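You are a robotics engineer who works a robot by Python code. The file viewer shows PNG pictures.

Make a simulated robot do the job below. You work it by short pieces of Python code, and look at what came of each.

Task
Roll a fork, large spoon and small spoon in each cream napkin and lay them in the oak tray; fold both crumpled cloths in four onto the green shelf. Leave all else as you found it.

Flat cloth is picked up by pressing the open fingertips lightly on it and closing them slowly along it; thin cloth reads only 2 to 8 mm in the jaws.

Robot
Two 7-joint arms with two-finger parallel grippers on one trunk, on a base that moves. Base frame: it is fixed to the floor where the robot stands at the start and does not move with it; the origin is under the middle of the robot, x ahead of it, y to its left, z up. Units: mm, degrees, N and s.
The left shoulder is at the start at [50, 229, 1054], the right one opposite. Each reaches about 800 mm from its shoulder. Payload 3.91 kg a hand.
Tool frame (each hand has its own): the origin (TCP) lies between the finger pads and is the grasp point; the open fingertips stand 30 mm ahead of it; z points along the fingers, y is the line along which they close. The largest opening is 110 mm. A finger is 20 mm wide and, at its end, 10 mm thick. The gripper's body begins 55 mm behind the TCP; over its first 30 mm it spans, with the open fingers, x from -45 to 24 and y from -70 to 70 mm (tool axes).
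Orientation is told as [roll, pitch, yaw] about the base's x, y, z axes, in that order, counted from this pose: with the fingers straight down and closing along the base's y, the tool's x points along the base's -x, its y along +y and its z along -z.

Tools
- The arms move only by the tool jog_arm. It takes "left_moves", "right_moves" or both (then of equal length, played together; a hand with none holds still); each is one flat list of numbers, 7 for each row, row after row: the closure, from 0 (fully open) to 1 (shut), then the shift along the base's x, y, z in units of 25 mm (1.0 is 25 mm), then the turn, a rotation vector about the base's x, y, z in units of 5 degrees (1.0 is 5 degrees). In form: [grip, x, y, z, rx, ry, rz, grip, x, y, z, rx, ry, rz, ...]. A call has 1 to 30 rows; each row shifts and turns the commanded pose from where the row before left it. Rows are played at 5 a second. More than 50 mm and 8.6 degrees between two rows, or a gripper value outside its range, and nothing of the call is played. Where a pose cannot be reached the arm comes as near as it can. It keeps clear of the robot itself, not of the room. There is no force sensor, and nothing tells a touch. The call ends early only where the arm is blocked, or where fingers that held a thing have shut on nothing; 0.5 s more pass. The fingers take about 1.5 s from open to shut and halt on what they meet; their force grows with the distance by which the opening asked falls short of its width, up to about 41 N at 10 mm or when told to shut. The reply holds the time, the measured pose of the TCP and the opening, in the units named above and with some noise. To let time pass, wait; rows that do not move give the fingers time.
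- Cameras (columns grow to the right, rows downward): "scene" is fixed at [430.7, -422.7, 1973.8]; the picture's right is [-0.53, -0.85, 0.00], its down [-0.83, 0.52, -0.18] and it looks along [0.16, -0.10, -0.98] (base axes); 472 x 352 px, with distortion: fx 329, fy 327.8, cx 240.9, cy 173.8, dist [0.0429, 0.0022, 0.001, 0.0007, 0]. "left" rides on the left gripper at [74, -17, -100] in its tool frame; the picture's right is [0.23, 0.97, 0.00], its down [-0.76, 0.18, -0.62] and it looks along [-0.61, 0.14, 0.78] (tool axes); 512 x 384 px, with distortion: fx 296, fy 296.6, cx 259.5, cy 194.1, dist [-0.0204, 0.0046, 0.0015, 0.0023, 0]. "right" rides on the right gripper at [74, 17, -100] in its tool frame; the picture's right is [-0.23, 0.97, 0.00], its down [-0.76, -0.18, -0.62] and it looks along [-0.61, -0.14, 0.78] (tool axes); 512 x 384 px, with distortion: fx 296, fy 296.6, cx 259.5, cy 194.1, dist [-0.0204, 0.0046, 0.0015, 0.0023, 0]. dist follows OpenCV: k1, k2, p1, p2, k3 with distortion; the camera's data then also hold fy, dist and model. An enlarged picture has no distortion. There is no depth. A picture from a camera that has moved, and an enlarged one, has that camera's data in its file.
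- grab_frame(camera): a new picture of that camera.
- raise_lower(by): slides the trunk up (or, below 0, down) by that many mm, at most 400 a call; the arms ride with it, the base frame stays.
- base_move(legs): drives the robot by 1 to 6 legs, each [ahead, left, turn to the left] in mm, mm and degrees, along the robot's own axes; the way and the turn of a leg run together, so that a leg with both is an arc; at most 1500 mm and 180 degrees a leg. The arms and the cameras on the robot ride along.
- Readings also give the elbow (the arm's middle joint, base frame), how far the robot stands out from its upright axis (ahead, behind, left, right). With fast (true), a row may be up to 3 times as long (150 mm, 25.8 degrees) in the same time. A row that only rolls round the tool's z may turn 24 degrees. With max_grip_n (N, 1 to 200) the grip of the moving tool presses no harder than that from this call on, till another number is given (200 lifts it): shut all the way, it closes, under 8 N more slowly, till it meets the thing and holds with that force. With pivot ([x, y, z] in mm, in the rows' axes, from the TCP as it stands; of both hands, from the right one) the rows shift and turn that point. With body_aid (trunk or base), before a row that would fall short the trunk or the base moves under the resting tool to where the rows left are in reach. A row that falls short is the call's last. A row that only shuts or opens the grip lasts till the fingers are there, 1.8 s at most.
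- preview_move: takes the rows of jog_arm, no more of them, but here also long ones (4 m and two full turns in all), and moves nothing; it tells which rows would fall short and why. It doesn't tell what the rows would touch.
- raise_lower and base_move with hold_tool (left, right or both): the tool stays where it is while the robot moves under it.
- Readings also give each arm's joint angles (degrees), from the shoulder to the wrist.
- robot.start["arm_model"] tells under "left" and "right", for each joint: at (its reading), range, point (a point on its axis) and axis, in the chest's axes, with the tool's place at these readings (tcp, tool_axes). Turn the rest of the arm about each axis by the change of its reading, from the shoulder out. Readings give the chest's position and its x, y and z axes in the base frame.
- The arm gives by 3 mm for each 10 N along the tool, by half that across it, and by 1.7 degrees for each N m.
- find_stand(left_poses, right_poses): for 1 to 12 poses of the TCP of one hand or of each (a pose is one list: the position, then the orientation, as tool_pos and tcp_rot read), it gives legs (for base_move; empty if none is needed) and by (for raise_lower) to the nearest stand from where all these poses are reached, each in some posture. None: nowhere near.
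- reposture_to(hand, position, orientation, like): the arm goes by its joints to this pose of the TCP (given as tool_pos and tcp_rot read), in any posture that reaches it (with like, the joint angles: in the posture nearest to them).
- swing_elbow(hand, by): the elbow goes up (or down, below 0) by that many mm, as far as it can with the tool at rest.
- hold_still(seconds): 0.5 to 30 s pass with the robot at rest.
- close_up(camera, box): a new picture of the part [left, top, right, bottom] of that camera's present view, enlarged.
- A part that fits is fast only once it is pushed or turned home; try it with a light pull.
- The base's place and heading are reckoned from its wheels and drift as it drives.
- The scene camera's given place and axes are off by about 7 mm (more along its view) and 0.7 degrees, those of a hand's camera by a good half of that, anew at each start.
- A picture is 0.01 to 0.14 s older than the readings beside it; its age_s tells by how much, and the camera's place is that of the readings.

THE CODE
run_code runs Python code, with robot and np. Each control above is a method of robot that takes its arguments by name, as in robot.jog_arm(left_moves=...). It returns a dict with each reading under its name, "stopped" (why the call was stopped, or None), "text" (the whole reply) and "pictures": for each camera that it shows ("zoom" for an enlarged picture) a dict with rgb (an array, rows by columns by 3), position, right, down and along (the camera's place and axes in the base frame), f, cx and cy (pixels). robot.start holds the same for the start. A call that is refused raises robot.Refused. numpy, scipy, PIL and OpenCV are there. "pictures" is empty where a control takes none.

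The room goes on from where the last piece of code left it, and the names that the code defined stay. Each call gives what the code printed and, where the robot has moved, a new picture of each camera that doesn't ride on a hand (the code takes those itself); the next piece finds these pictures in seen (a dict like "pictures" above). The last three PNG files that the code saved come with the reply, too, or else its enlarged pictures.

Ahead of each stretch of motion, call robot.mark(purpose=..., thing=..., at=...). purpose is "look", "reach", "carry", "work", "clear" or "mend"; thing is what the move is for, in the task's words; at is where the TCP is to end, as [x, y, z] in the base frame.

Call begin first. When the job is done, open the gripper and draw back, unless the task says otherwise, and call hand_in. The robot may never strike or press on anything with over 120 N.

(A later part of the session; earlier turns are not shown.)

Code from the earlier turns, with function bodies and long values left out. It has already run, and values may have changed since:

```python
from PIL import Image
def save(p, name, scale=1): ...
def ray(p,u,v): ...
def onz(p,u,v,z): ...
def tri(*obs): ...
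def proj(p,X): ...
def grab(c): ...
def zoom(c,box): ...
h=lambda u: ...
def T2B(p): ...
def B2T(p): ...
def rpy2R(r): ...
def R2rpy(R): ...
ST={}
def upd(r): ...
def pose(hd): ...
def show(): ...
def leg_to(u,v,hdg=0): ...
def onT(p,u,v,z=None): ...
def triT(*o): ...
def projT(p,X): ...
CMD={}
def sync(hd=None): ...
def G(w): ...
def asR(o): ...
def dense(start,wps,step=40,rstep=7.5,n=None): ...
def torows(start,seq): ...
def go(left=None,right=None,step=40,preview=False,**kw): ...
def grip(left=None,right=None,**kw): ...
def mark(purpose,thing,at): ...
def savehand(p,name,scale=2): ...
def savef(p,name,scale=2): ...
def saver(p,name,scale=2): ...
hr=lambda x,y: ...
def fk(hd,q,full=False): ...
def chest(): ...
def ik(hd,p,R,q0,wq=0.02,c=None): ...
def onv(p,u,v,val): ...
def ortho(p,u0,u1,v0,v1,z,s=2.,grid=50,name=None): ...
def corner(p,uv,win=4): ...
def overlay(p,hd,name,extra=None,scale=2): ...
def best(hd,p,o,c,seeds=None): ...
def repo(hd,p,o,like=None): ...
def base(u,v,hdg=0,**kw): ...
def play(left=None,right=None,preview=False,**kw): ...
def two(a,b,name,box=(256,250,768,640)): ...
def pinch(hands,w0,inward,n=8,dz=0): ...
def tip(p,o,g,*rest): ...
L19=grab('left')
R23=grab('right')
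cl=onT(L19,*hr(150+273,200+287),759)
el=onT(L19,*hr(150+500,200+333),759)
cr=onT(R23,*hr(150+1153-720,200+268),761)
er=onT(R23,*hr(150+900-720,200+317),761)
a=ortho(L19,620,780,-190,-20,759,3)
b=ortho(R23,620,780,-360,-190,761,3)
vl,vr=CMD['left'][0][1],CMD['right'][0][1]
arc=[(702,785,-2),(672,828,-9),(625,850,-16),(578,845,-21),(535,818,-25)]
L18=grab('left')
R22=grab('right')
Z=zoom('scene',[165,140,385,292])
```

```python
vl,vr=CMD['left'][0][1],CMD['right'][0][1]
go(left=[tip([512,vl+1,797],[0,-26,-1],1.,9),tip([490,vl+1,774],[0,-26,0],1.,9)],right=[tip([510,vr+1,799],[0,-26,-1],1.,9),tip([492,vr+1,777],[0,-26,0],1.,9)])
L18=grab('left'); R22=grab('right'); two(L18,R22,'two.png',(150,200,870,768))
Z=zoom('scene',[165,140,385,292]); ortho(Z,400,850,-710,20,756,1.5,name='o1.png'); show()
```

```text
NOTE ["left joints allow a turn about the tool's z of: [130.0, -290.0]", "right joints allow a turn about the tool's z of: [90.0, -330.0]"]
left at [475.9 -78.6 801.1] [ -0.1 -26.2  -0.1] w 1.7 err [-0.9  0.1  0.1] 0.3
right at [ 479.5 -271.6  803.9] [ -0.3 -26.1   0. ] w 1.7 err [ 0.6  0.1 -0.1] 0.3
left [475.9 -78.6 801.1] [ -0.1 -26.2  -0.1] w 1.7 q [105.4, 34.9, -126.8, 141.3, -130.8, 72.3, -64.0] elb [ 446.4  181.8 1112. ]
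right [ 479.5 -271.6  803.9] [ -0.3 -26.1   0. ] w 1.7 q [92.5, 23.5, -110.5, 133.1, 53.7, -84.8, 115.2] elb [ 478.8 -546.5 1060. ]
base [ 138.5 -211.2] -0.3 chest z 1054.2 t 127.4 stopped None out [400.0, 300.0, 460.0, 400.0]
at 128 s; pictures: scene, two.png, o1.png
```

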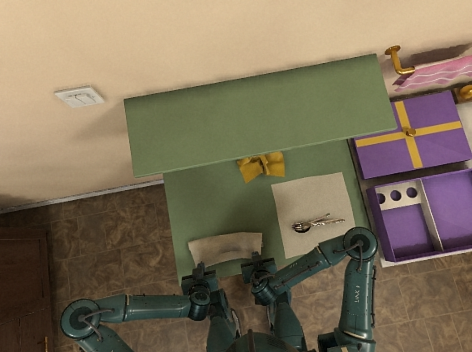

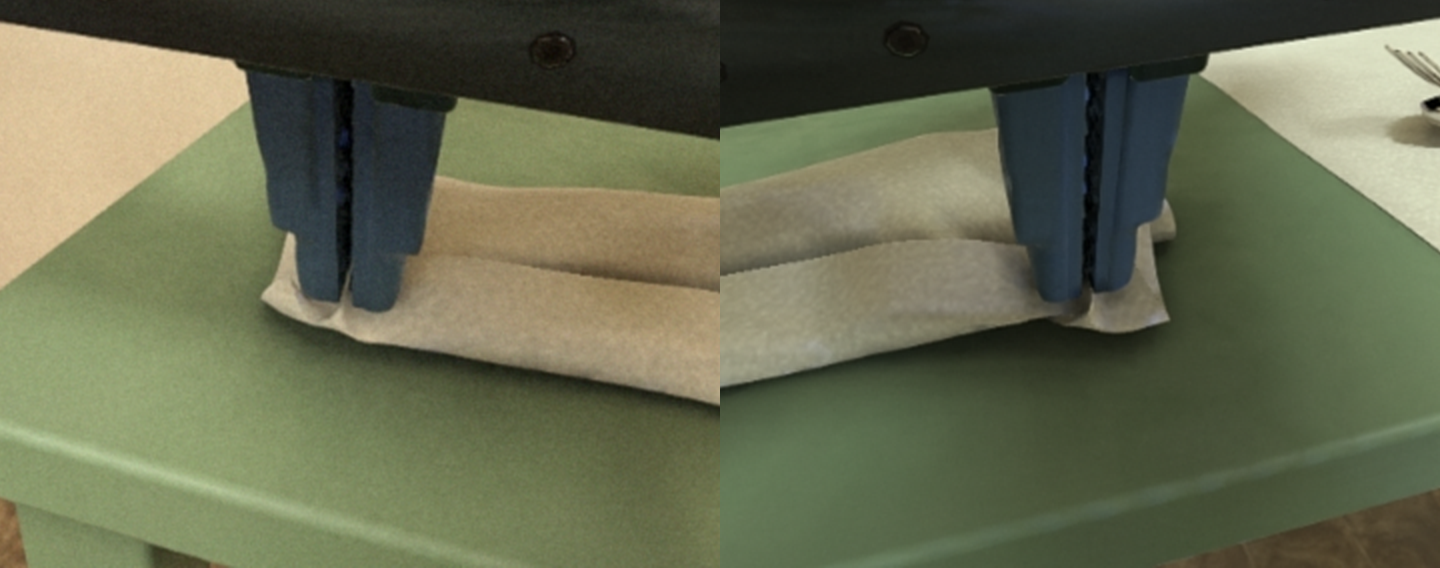

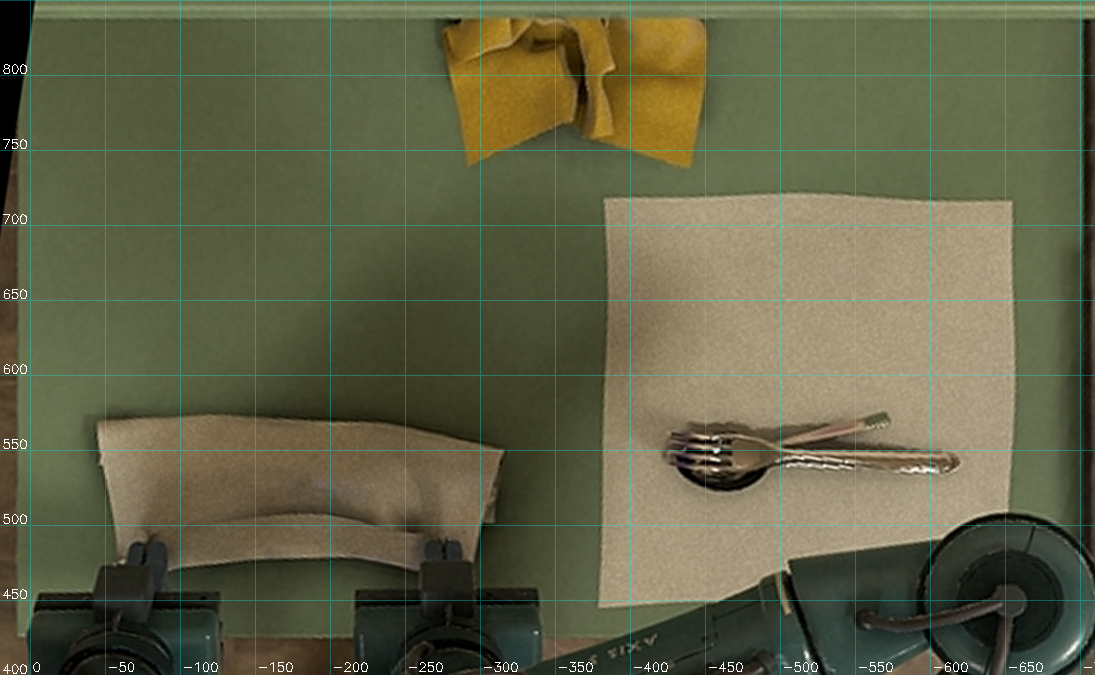

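```python
grip(left=G(22),right=G(22))
mark('clear','left cream napkin',[450,-40,860])
go(left=[tip([466,vl+1,783],[0,-16,0],G(26),12),([455,-45,860],[0,0,0],G(34),22)],right=[tip([466,vr+1,786],[0,-16,0],G(26),12),([455,-305,860],[0,0,0],G(34),22)])
L18=grab('left'); R22=grab('right'); two(L18,R22,'two.png',(0,200,1024,768))
Z=zoom('scene',[165,140,385,292]); ortho(Z,400,850,-710,20,756,1.5,name='o1.png')
Z=zoom('scene',[180,215,270,283]); save(Z,'z1.png',2)
```

```text
NOTE ["left joints allow a turn about the tool's z of: [130.0, -290.0]", "right joints allow a turn about the tool's z of: [90.0, -330.0]"]
left at [476.  -78.6 801.2] [ -0.2 -26.1  -0.1] w 21.8 err [-0.8  0.1  0.2] 0.3
right at [ 479.5 -271.7  804. ] [ -0.2 -26.1   0. ] w 21.8 err [ 0.7 -0.   0. ] 0.2
NOTE ["left joints allow a turn about the tool's z of: [70.0, -270.0]", "right joints allow a turn about the tool's z of: [80.0, -260.0]"]
left at [454.3 -45.  860.5] [-0.2  0.1 -0.1] w 33.7 err [-0.7  0.   0.5] 0.2
right at [ 455.1 -304.3  860.1] [-0.1  0.1  0. ] w 33.7 err [0.1 0.7 0.1] 0.1
at 131 s; pictures: scene, o1.png, z1.png
```

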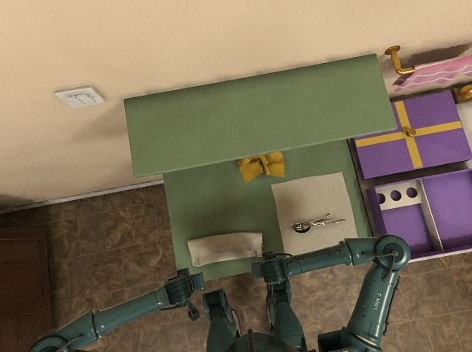

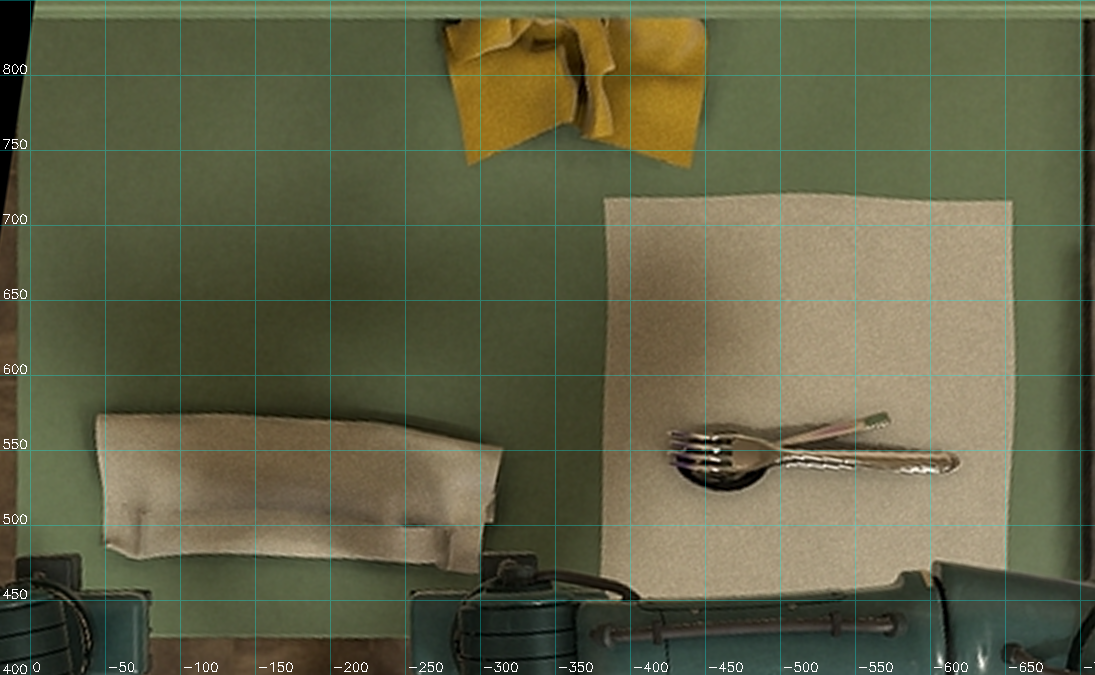

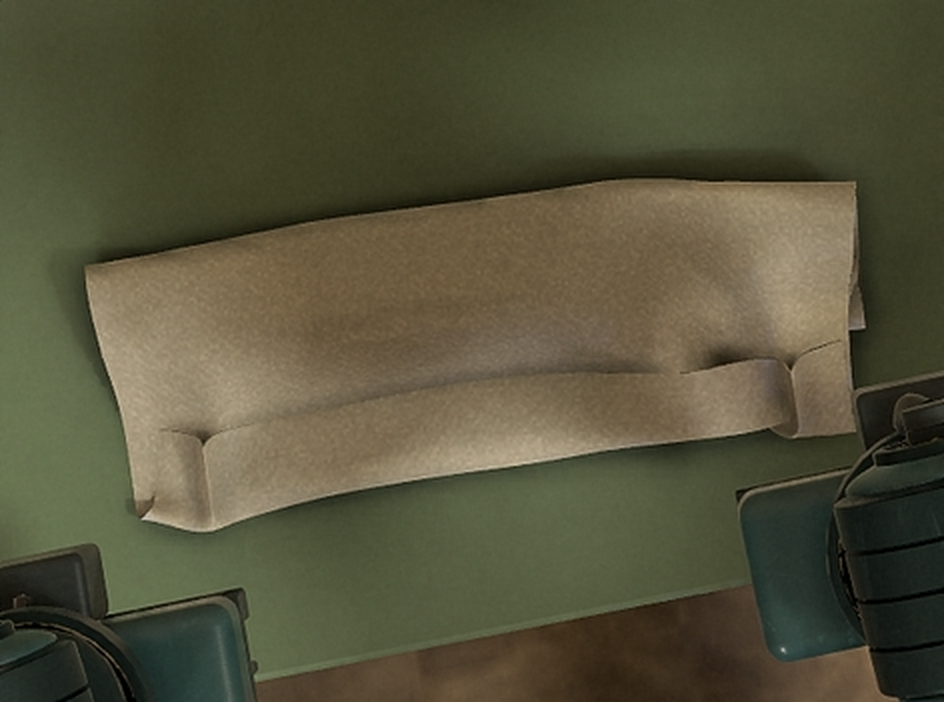

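View /workdir/runs/start0/two.png

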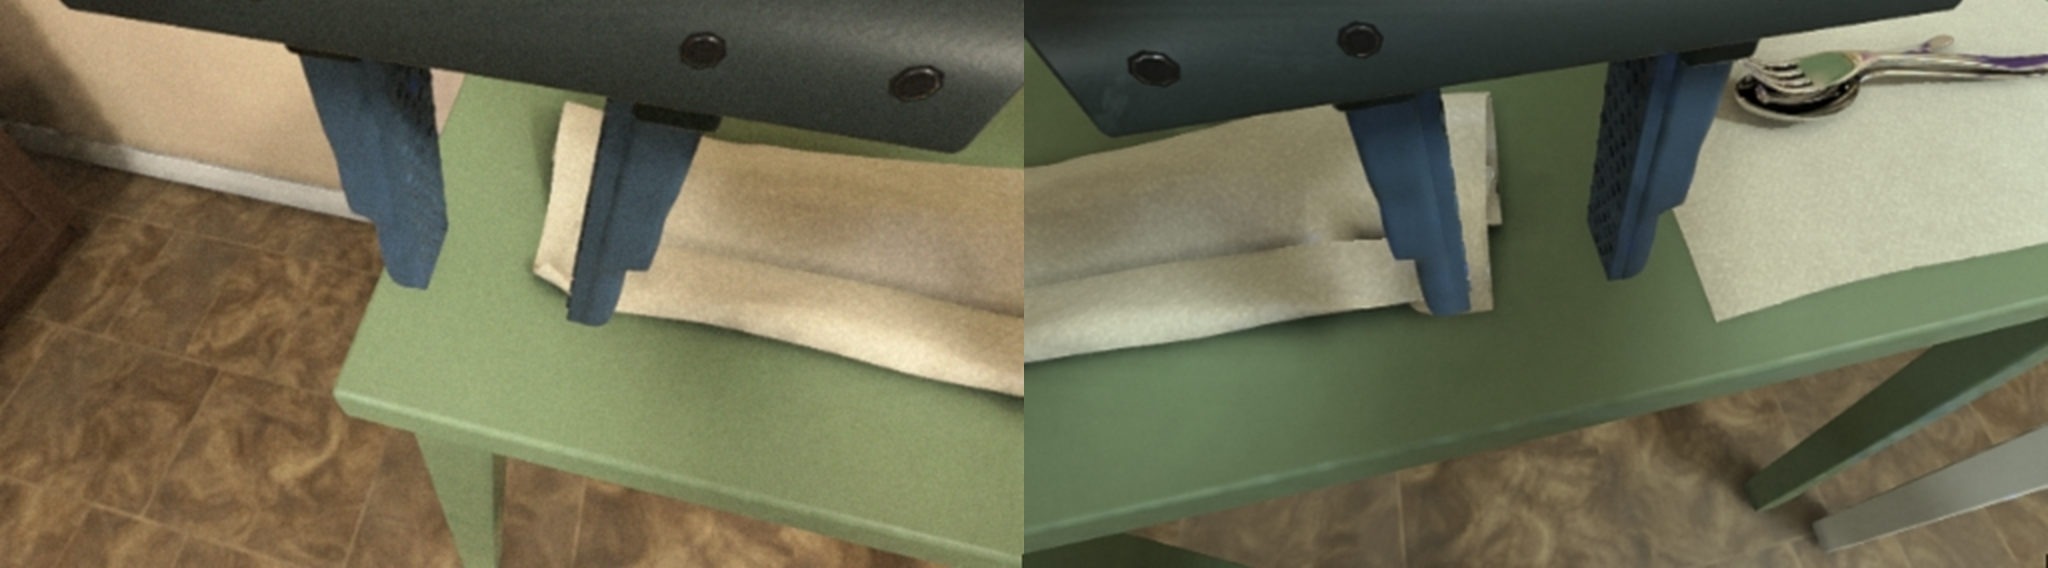

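```python
mark('reach','right cream napkin',[460,-405,828])
base(128,-510,0); show()
go(left=[([462,-402,828],[0,0,0],G(30),25)],right=[([462,-620,830],[0,0,0],G(30),25)])
L17=grab('left'); R21=grab('right')
a=ortho(L17,420,600,-510,-340,759,3); b=ortho(R21,420,600,-690,-520,761,3); Image.fromarray(np.hstack([a,b])).save('o2.png')
Z=zoom('scene',[165,140,385,292]); ortho(Z,400,850,-710,20,756,1.5,name='o1.png')
```

```text
left [ 443.5 -338.5  860.3] [-0.1  0.1  0.1] w 33.7 q [117.3, 46.9, -120.6, 134.4, -83.2, 70.2, -98.6] elb [ 381.9  -61.  1149.2]
right [ 445.  -597.8  860. ] [0.  0.  0.2] w 33.7 q [97.4, 35.2, -98.6, 128.7, 92.1, -82.9, 92.8] elb [ 440.8 -896.2 1085.9]
base [ 128.  -506.1] -0.2 chest z 1055.3 t 134.5 stopped None out [370.0, 300.0, 510.0, 450.0]
NOTE ["left joints allow a turn about the tool's z of: [80.0, -270.0]", "right joints allow a turn about the tool's z of: [80.0, -260.0]"]
left at [ 462.  -402.2  827.2] [0.1 0.1 0.1] w 30.7 err [ 0.  -0.2 -0.8] 0.2
right at [ 462.1 -619.3  829.6] [-0.1  0.1  0.2] w 30.7 err [ 0.1  0.7 -0.4] 0.2
at 136 s; pictures: scene, o2.png, o1.png
```

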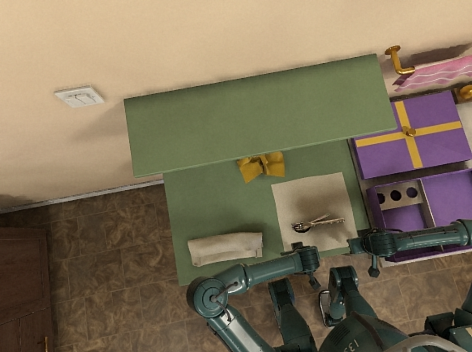

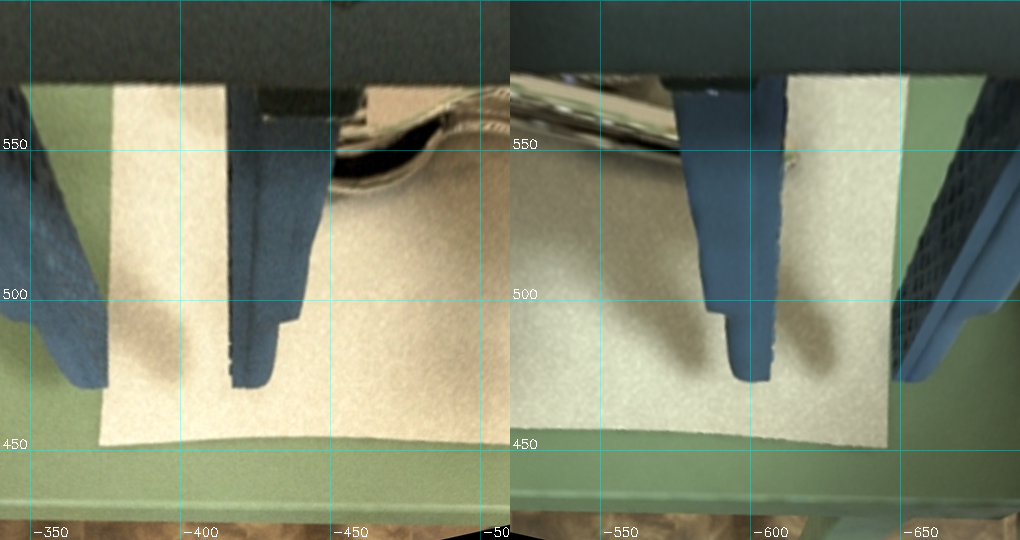

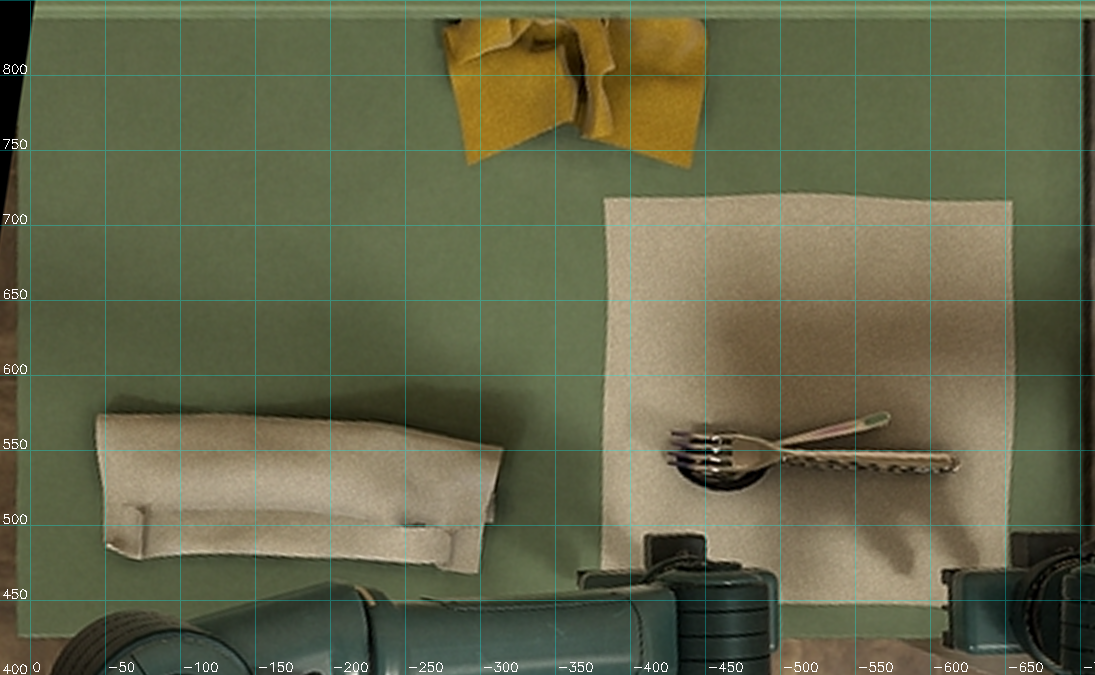

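```python
mark('work','right cream napkin',[457,-399,788])
go(left=[([457,-399,800],[0,0,0],G(30),14),([457,-399,788],[0,0,0],G(30),5)],right=[([458,-620,802],[0,0,0],G(30),14),([458,-620,790],[0,0,0],G(30),5)])
el,er=pose('left')[0][2]-788,pose('right')[0][2]-790
assert el>0.8 and er>0.8,(el,er)
pinch(['left','right'],30,{'left':[0,-1,0],'right':[0,1,0]})
L18=grab('left'); R22=grab('right'); two(L18,R22,'two0.png',(150,200,870,768))
assert ST['left_gripper_width']>0.8 and ST['right_gripper_width']>0.8
vl,vr=CMD['left'][0][1],CMD['right'][0][1]
arc=[(462,782,4),(487,815,14),(522,829,25),(560,823,34),(580,808,37)]
go(left=[tip([u,vl,z-1],[0,p,0],1.,13) for u,z,p in arc],right=[tip([u+1,vr,z],[0,p,0],1.,13) for u,z,p in arc])
L18=grab('left'); R22=grab('right'); two(L18,R22,'two.png',(150,200,870,768))
Z=zoom('scene',[165,140,385,292]); ortho(Z,400,850,-710,20,756,1.5,name='o1.png');
```

```text
NOTE ["left joints allow a turn about the tool's z of: [80.0, -260.0]", "right joints allow a turn about the tool's z of: [80.0, -260.0]"]
left at [ 456.9 -399.3  789.6] [-0.  -0.2  0.1] w 29.7 err [-0.1 -0.3  1.6] 0.2
right at [ 458.  -618.7  791.6] [-0.1 -0.2  0.1] w 30.0 err [0.  1.3 1.6] 0.2
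NOTE ["left joints allow a turn about the tool's z of: [80.0, -260.0]", "right joints allow a turn about the tool's z of: [80.0, -260.0]"]
left at [ 457.2 -412.2  789.7] [-0.  -0.1  0. ] w 1.7 err [ 0.2 -0.2  1.7] 0.1
right at [ 458.5 -607.   791.6] [0.  0.  0.1] w 1.7 err [0.5 0.  1.6] 0.1
NOTE ["left joints allow a turn about the tool's z of: [40.0, -320.0]", "right joints allow a turn about the tool's z of: [140.0, -220.0]"]
left at [ 597.5 -411.6  830.5] [ 0.3 36.9  0.4] w 1.7 err [-0.6  0.4 -0.5] 0.3
right at [ 598.6 -606.8  831.9] [ 0.2 37.   0.1] w 1.7 err [-0.4  0.2 -0.1] 0.2
at 144 s; pictures: scene, two0.png, two.png, o1.png
```

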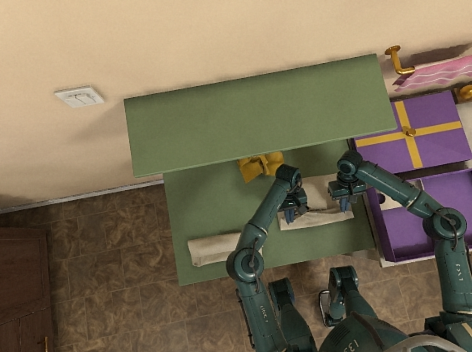

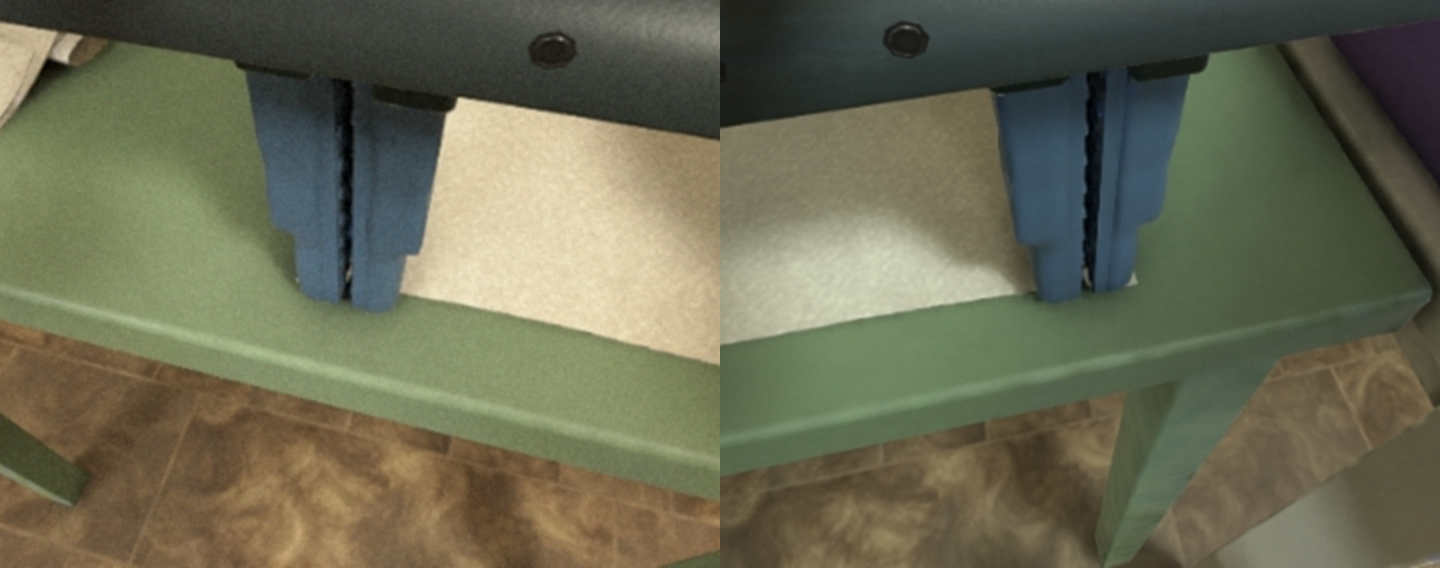

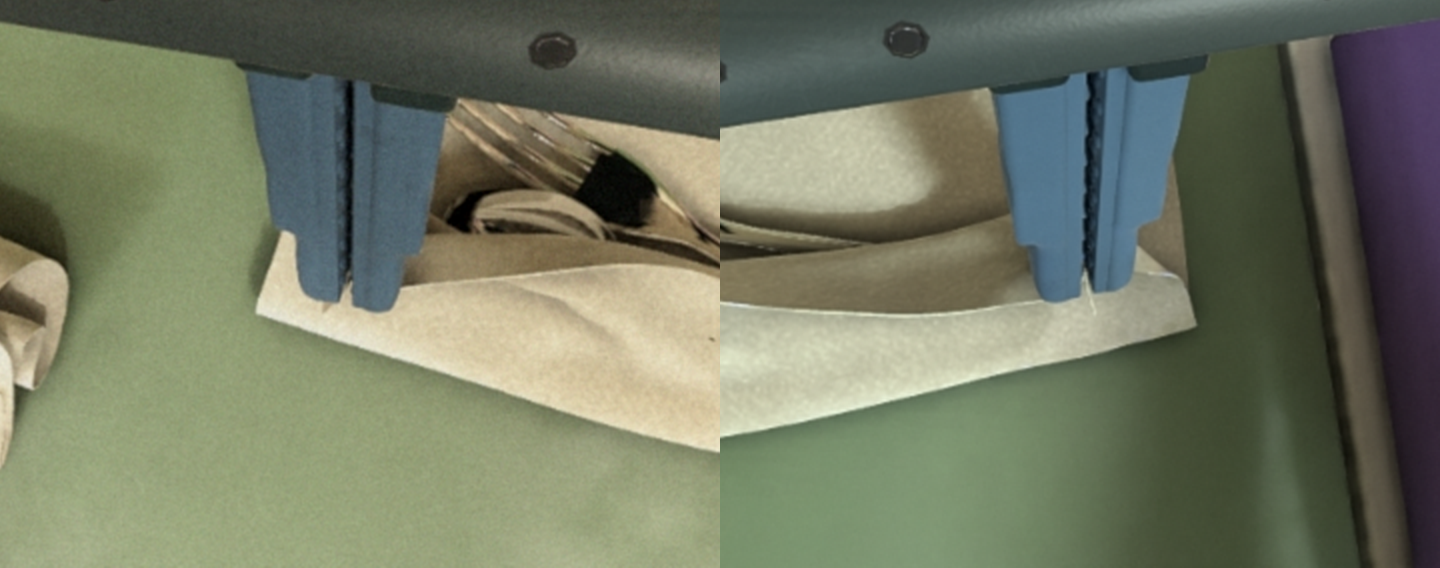

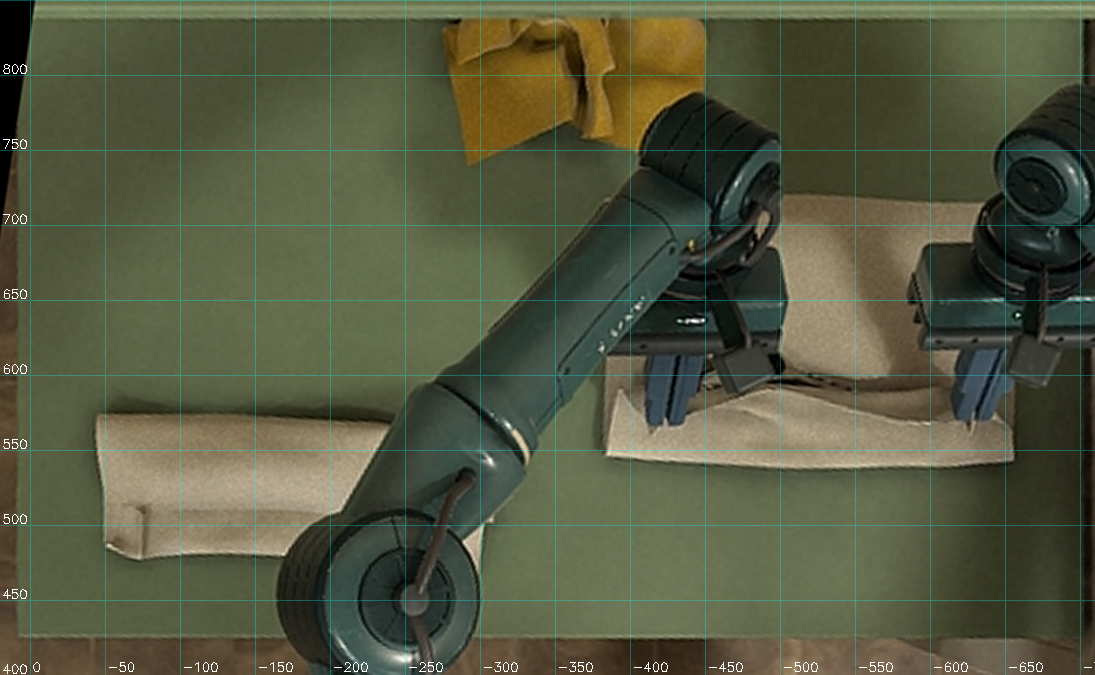

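```python
a=ortho(L18,520,680,-560,-360,772,4); Image.fromarray(a).save('o2.png')
Z=zoom('scene',[275,175,365,243]); save(Z,'z1.png',2)
```

```text
at 144 s; pictures: o2.png, z1.png
```

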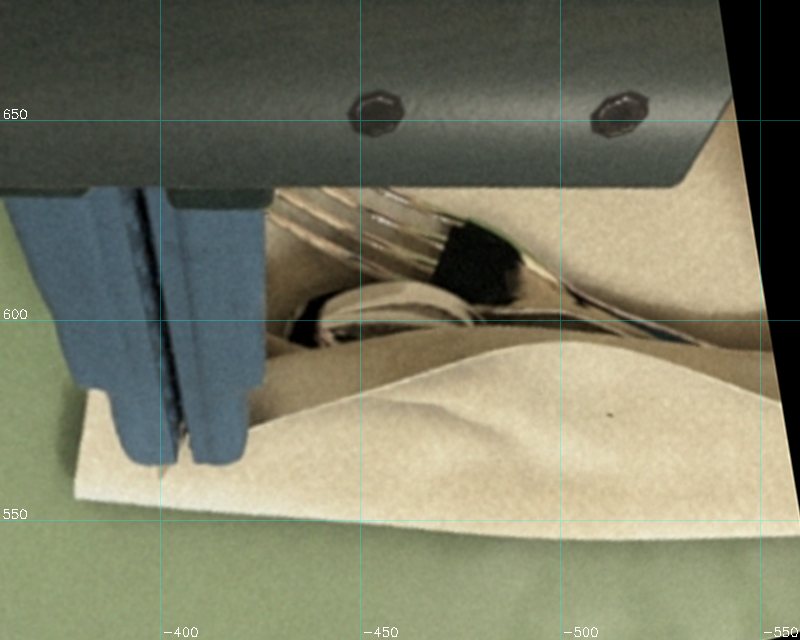

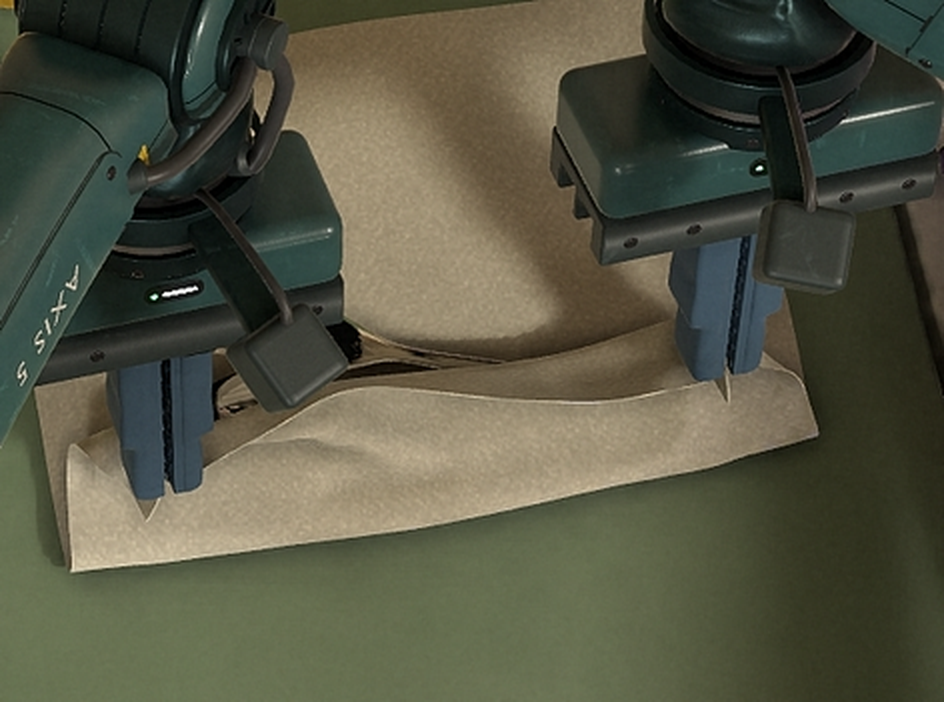

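```python
go(left=[tip([612,vl,808],[0,33,0],1.,10),tip([640,vl,797],[0,28,0],1.,10)],right=[tip([605,vr,800],[0,36,0],1.,10),tip([626,vr,782],[0,34,0],1.,10)])
L18=grab('left'); R22=grab('right'); two(L18,R22,'two0.png',(150,200,870,768))
grip(left=G(20),right=G(20))
mark('reach','right cream napkin',[716,-405,840])
go(left=[tip([668,vl,797],[0,20,0],G(26),12),([712,-405,842],[0,0,0],G(30),20)],right=[tip([655,vr,785],[0,26,0],G(26),12),([712,-622,842],[0,0,0],G(30),20)])
L19=grab('left'); R23=grab('right')
a=ortho(L19,620,780,-520,-350,759,3); b=ortho(R23,620,780,-690,-520,761,3); Image.fromarray(np.hstack([a,b])).save('o2.png')
Z=zoom('scene',[165,140,385,292]); ortho(Z,400,850,-710,20,756,1.5,name='o1.png');
```

```text
NOTE ["left joints allow a turn about the tool's z of: [20.0, -320.0]", "right joints allow a turn about the tool's z of: [140.0, -200.0]"]
left at [ 653.4 -411.8  822.8] [-0.  28.   0.1] w 1.7 err [-0.7  0.2 -0.7] 0.1
right at [ 642.6 -606.9  807.3] [ 0.1 34.2 -0.1] w 1.7 err [-0.2  0.1  0.4] 0.3
NOTE ["left joints allow a turn about the tool's z of: [20.0, -320.0]", "right joints allow a turn about the tool's z of: [140.0, -200.0]"]
left at [ 653.6 -411.6  823.1] [ 0.  27.9  0.2] w 19.8 err [-0.5  0.4 -0.4] 0.2
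right at [ 642.9 -607.1  807.2] [ 0.1 34.1 -0.1] w 19.8 err [ 0.1 -0.1  0.3] 0.2
NOTE ["left joints allow a turn about the tool's z of: [30.0, -320.0]", "right joints allow a turn about the tool's z of: [130.0, -210.0]"]
left at [ 711.6 -404.5  841.6] [ 0.1 -0.1  0.1] w 30.7 err [-0.4  0.5 -0.4] 0.2
right at [ 712.4 -621.6  842.3] [-0.2  0.3 -0. ] w 30.7 err [0.4 0.4 0.3] 0.4
at 149 s; pictures: scene, two0.png, o2.png, o1.png
```

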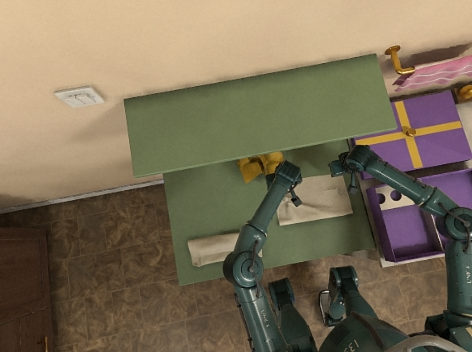

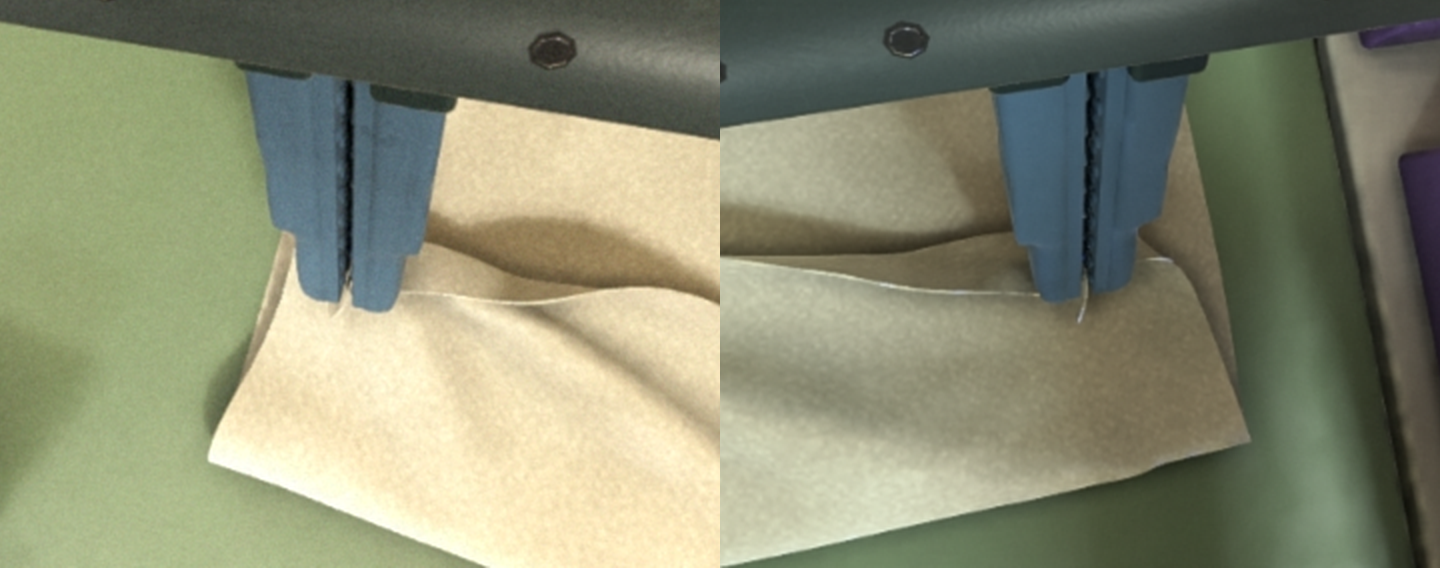

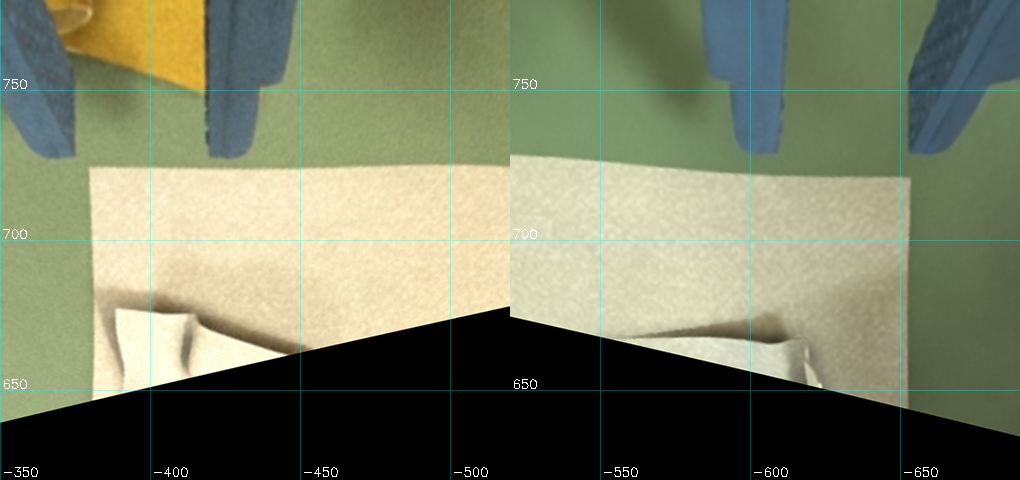

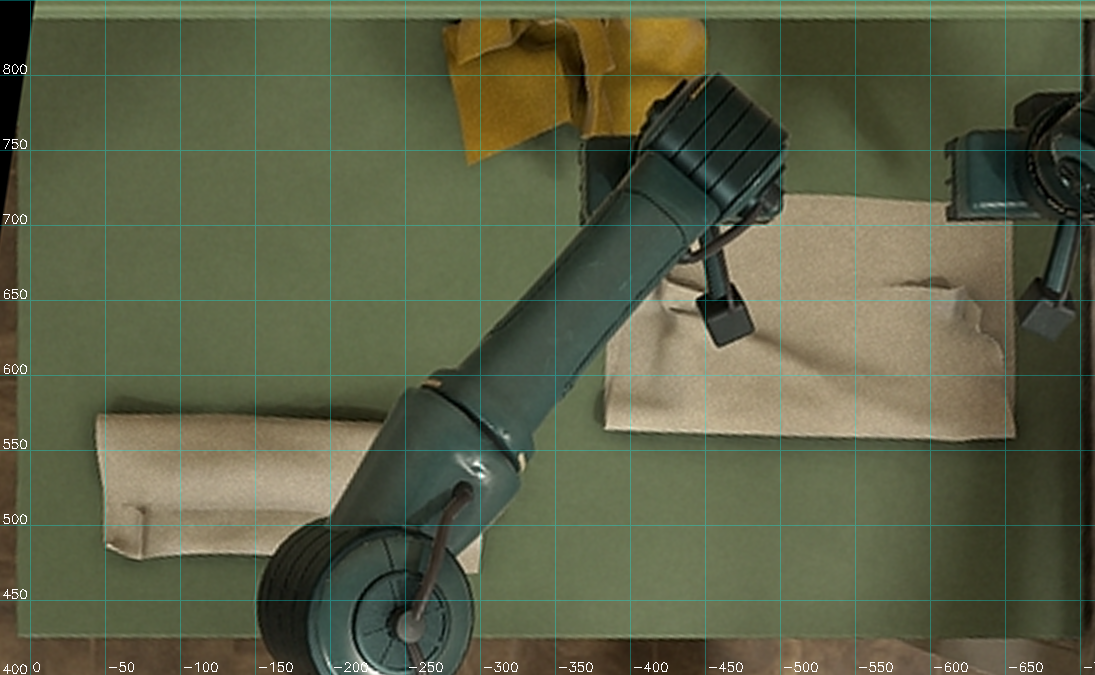

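```python
mark('work','right cream napkin',[717,-405,788])
go(left=[([717,-405,800],[0,0,0],G(30),16),([717,-405,788],[0,0,0],G(30),5)],right=[([715,-627,802],[0,0,-1],G(30),16),([715,-627,790],[0,0,-1],G(30),5)])
el,er=pose('left')[0][2]-788,pose('right')[0][2]-790
assert el>0.6 and er>0.6,(el,er)
pinch(['left','right'],30,{'left':[0,-1,0],'right':[0,1,0]})
L18=grab('left'); R22=grab('right'); two(L18,R22,'two0.png',(150,200,870,768))
assert ST['left_gripper_width']>0.8 and ST['right_gripper_width']>0.8
vl,vr=CMD['left'][0][1],CMD['right'][0][1]
arc=[(708,783,-2),(682,818,-9),(640,836,-16),(590,834,-22),(545,816,-27)]
go(left=[tip([u,vl+(715-u)*0.02,z-1],[0,p,0],1.,14) for u,z,p in arc],right=[tip([u-2,vr+(715-u)*0.02,z+1],[0,p,0],1.,14) for u,z,p in arc])
L18=grab('left'); R22=grab('right'); two(L18,R22,'two.png',(150,200,870,768))
Z=zoom('scene',[165,140,385,292]); ortho(Z,400,850,-710,20,756,1.5,name='o1.png');
```

```text
NOTE ["left joints allow a turn about the tool's z of: [30.0, -320.0]", "right joints allow a turn about the tool's z of: [130.0, -210.0]"]
left at [ 717.3 -404.6  790.1] [0.2 0.1 0. ] w 30.7 err [0.3 0.4 2.1] 0.2
right at [ 715.4 -626.4  792.8] [-0.1 -0.1 -1. ] w 27.7 err [0.4 0.6 2.8] 0.1
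NOTE ["left joints allow a turn about the tool's z of: [30.0, -320.0]", "right joints allow a turn about the tool's z of: [130.0, -210.0]"]
left at [ 716.6 -416.9  790.3] [ 0.1  0.  -0.1] w 6.3 err [-0.4  1.1  2.3] 0.1
right at [ 715.8 -614.2  792.7] [ 0.   0.1 -1. ] w 1.7 err [ 0.8 -0.2  2.7] 0.1
NOTE ["left joints allow a turn about the tool's z of: [110.0, -280.0]", "right joints allow a turn about the tool's z of: [100.0, -290.0]"]
left at [ 531.5 -413.4  841.9] [ -0.1 -26.6  -0.2] w 6.3 err [0.1 1.2 0.2] 0.5
right at [ 529.9 -610.8  843.3] [  0.2 -26.8  -0.1] w 1.7 err [ 0.6 -0.2 -0.4] 0.3
at 158 s; pictures: scene, two0.png, two.png, o1.png
```

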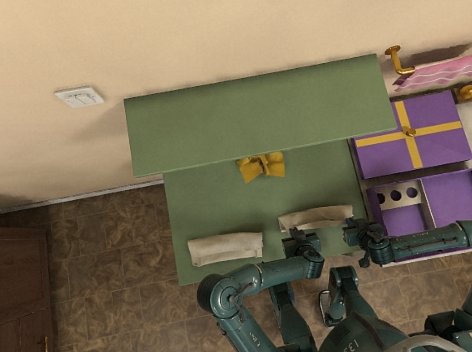

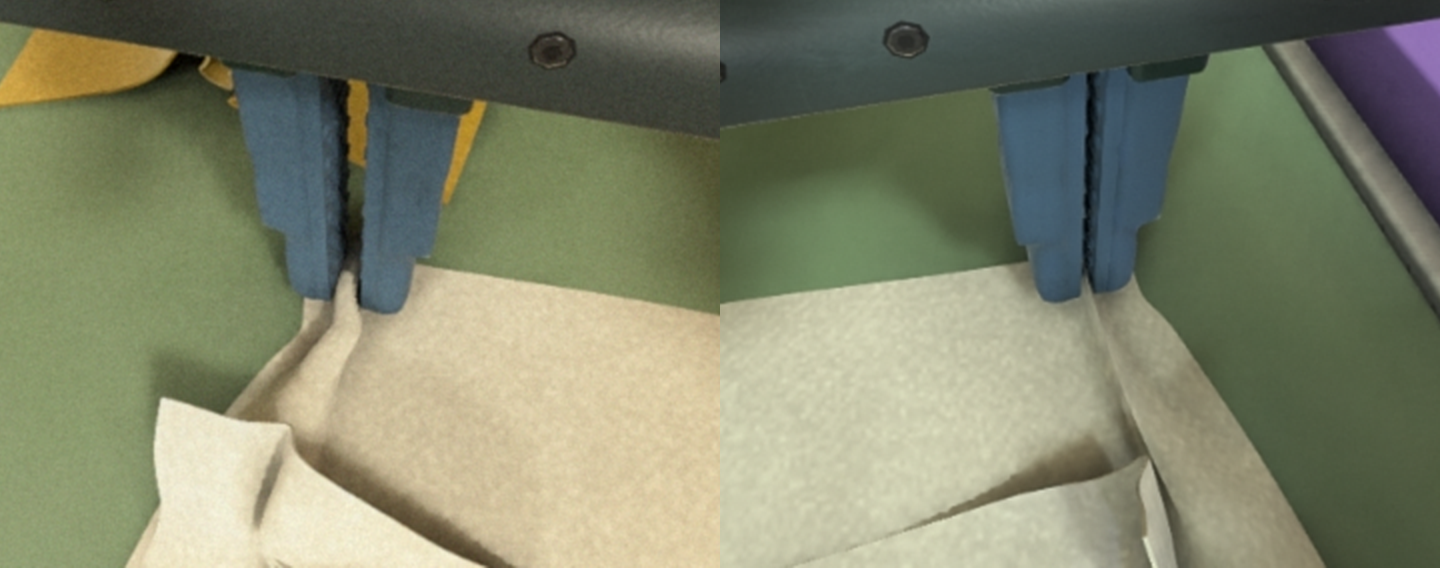

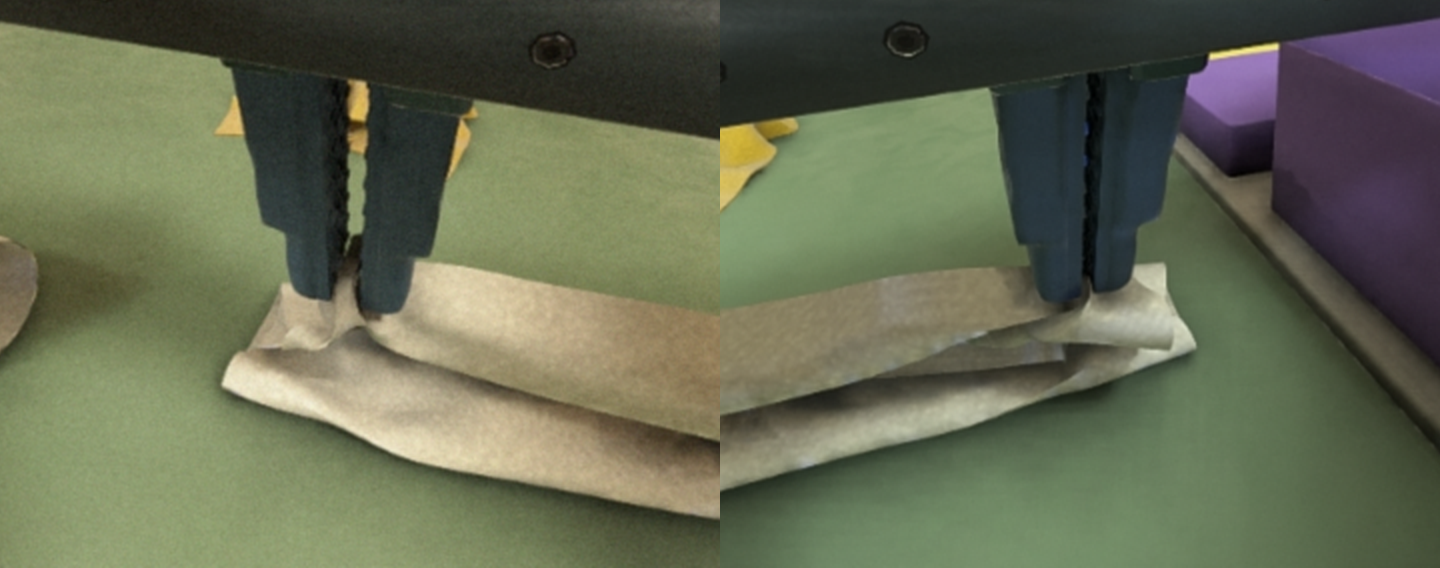

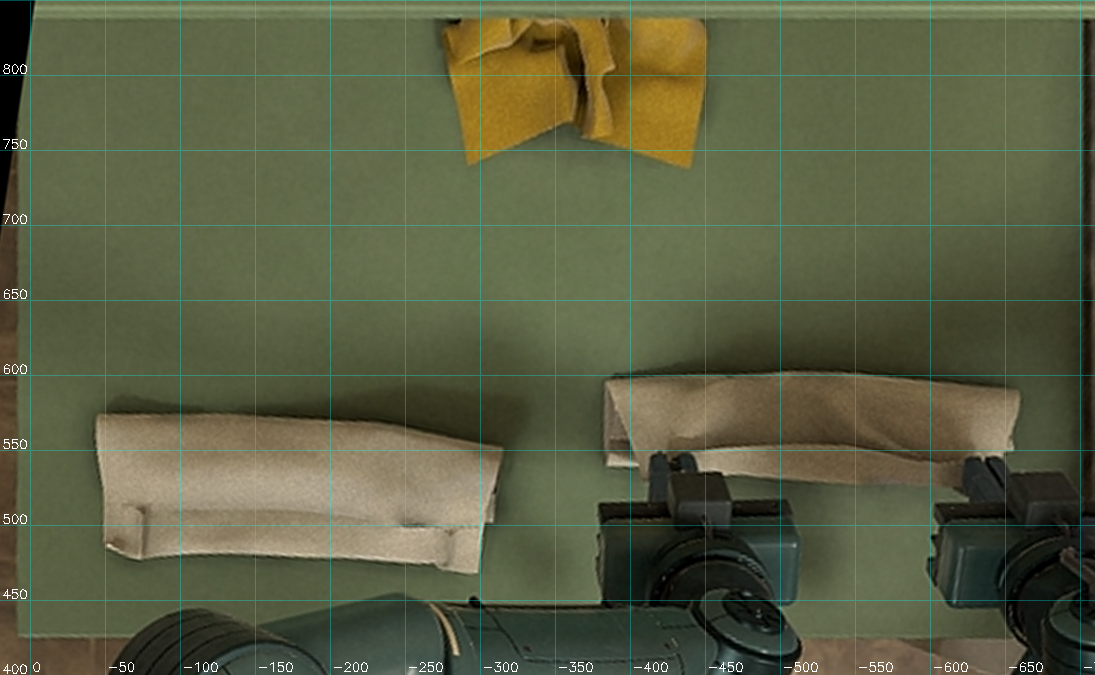

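```python
vl,vr=CMD['left'][0][1],CMD['right'][0][1]
go(left=[tip([515,vl,797],[0,-30,0],1.,9),tip([490,vl,773],[0,-32,0],1.,9)],right=[tip([512,vr,799],[0,-30,0],1.,9),tip([487,vr,775],[0,-32,0],1.,9)])
grip(left=G(15),right=G(13))
mark('clear','right cream napkin',[455,-380,860])
go(left=[tip([470,vl,772],[0,-26,0],G(16),7),tip([452,vl,775],[0,-18,0],G(20),8),([455,-385,860],[0,0,0],G(34),22)],right=[tip([467,vr,774],[0,-26,0],G(16),7),tip([449,vr,777],[0,-18,0],G(20),8),([455,-615,860],[0,0,0],G(34),22)])
L18=grab('left'); R22=grab('right'); two(L18,R22,'two.png',(0,200,1024,768))
Z=zoom('scene',[165,140,385,292]); ortho(Z,400,850,-710,20,756,1.5,name='o1.png')
Z=zoom('scene',[275,185,365,253]); save(Z,'z1.png',2)
```

```text
NOTE ["left joints allow a turn about the tool's z of: [140.0, -280.0]", "right joints allow a turn about the tool's z of: [140.0, -320.0]"]
left at [ 474.  -413.5  798. ] [ -0.3 -32.1   0.2] w 6.3 err [-0.1  1.1 -0.4] 0.3
right at [ 471.6 -610.   800.5] [ -0.  -31.7   0.1] w 1.7 err [0.5 0.6 0.1] 0.3
NOTE ["left joints allow a turn about the tool's z of: [140.0, -280.0]", "right joints allow a turn about the tool's z of: [140.0, -320.0]"]
left at [ 474.  -413.5  798. ] [ -0.2 -32.1   0.2] w 15.2 err [-0.1  1.1 -0.4] 0.2
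right at [ 471.5 -610.6  800.5] [  0.  -31.7   0. ] w 12.5 err [ 0.4 -0.   0.1] 0.3
NOTE ["left joints allow a turn about the tool's z of: [80.0, -280.0]", "right joints allow a turn about the tool's z of: [80.0, -260.0]"]
left at [ 454.3 -384.   859.7] [-0.3 -0.2  0.2] w 34.0 err [-0.7  1.  -0.3] 0.4
right at [ 455.2 -614.7  860.6] [0.2 0.  0.1] w 33.7 err [0.2 0.3 0.6] 0.2
at 166 s; pictures: scene, o1.png, z1.png
```

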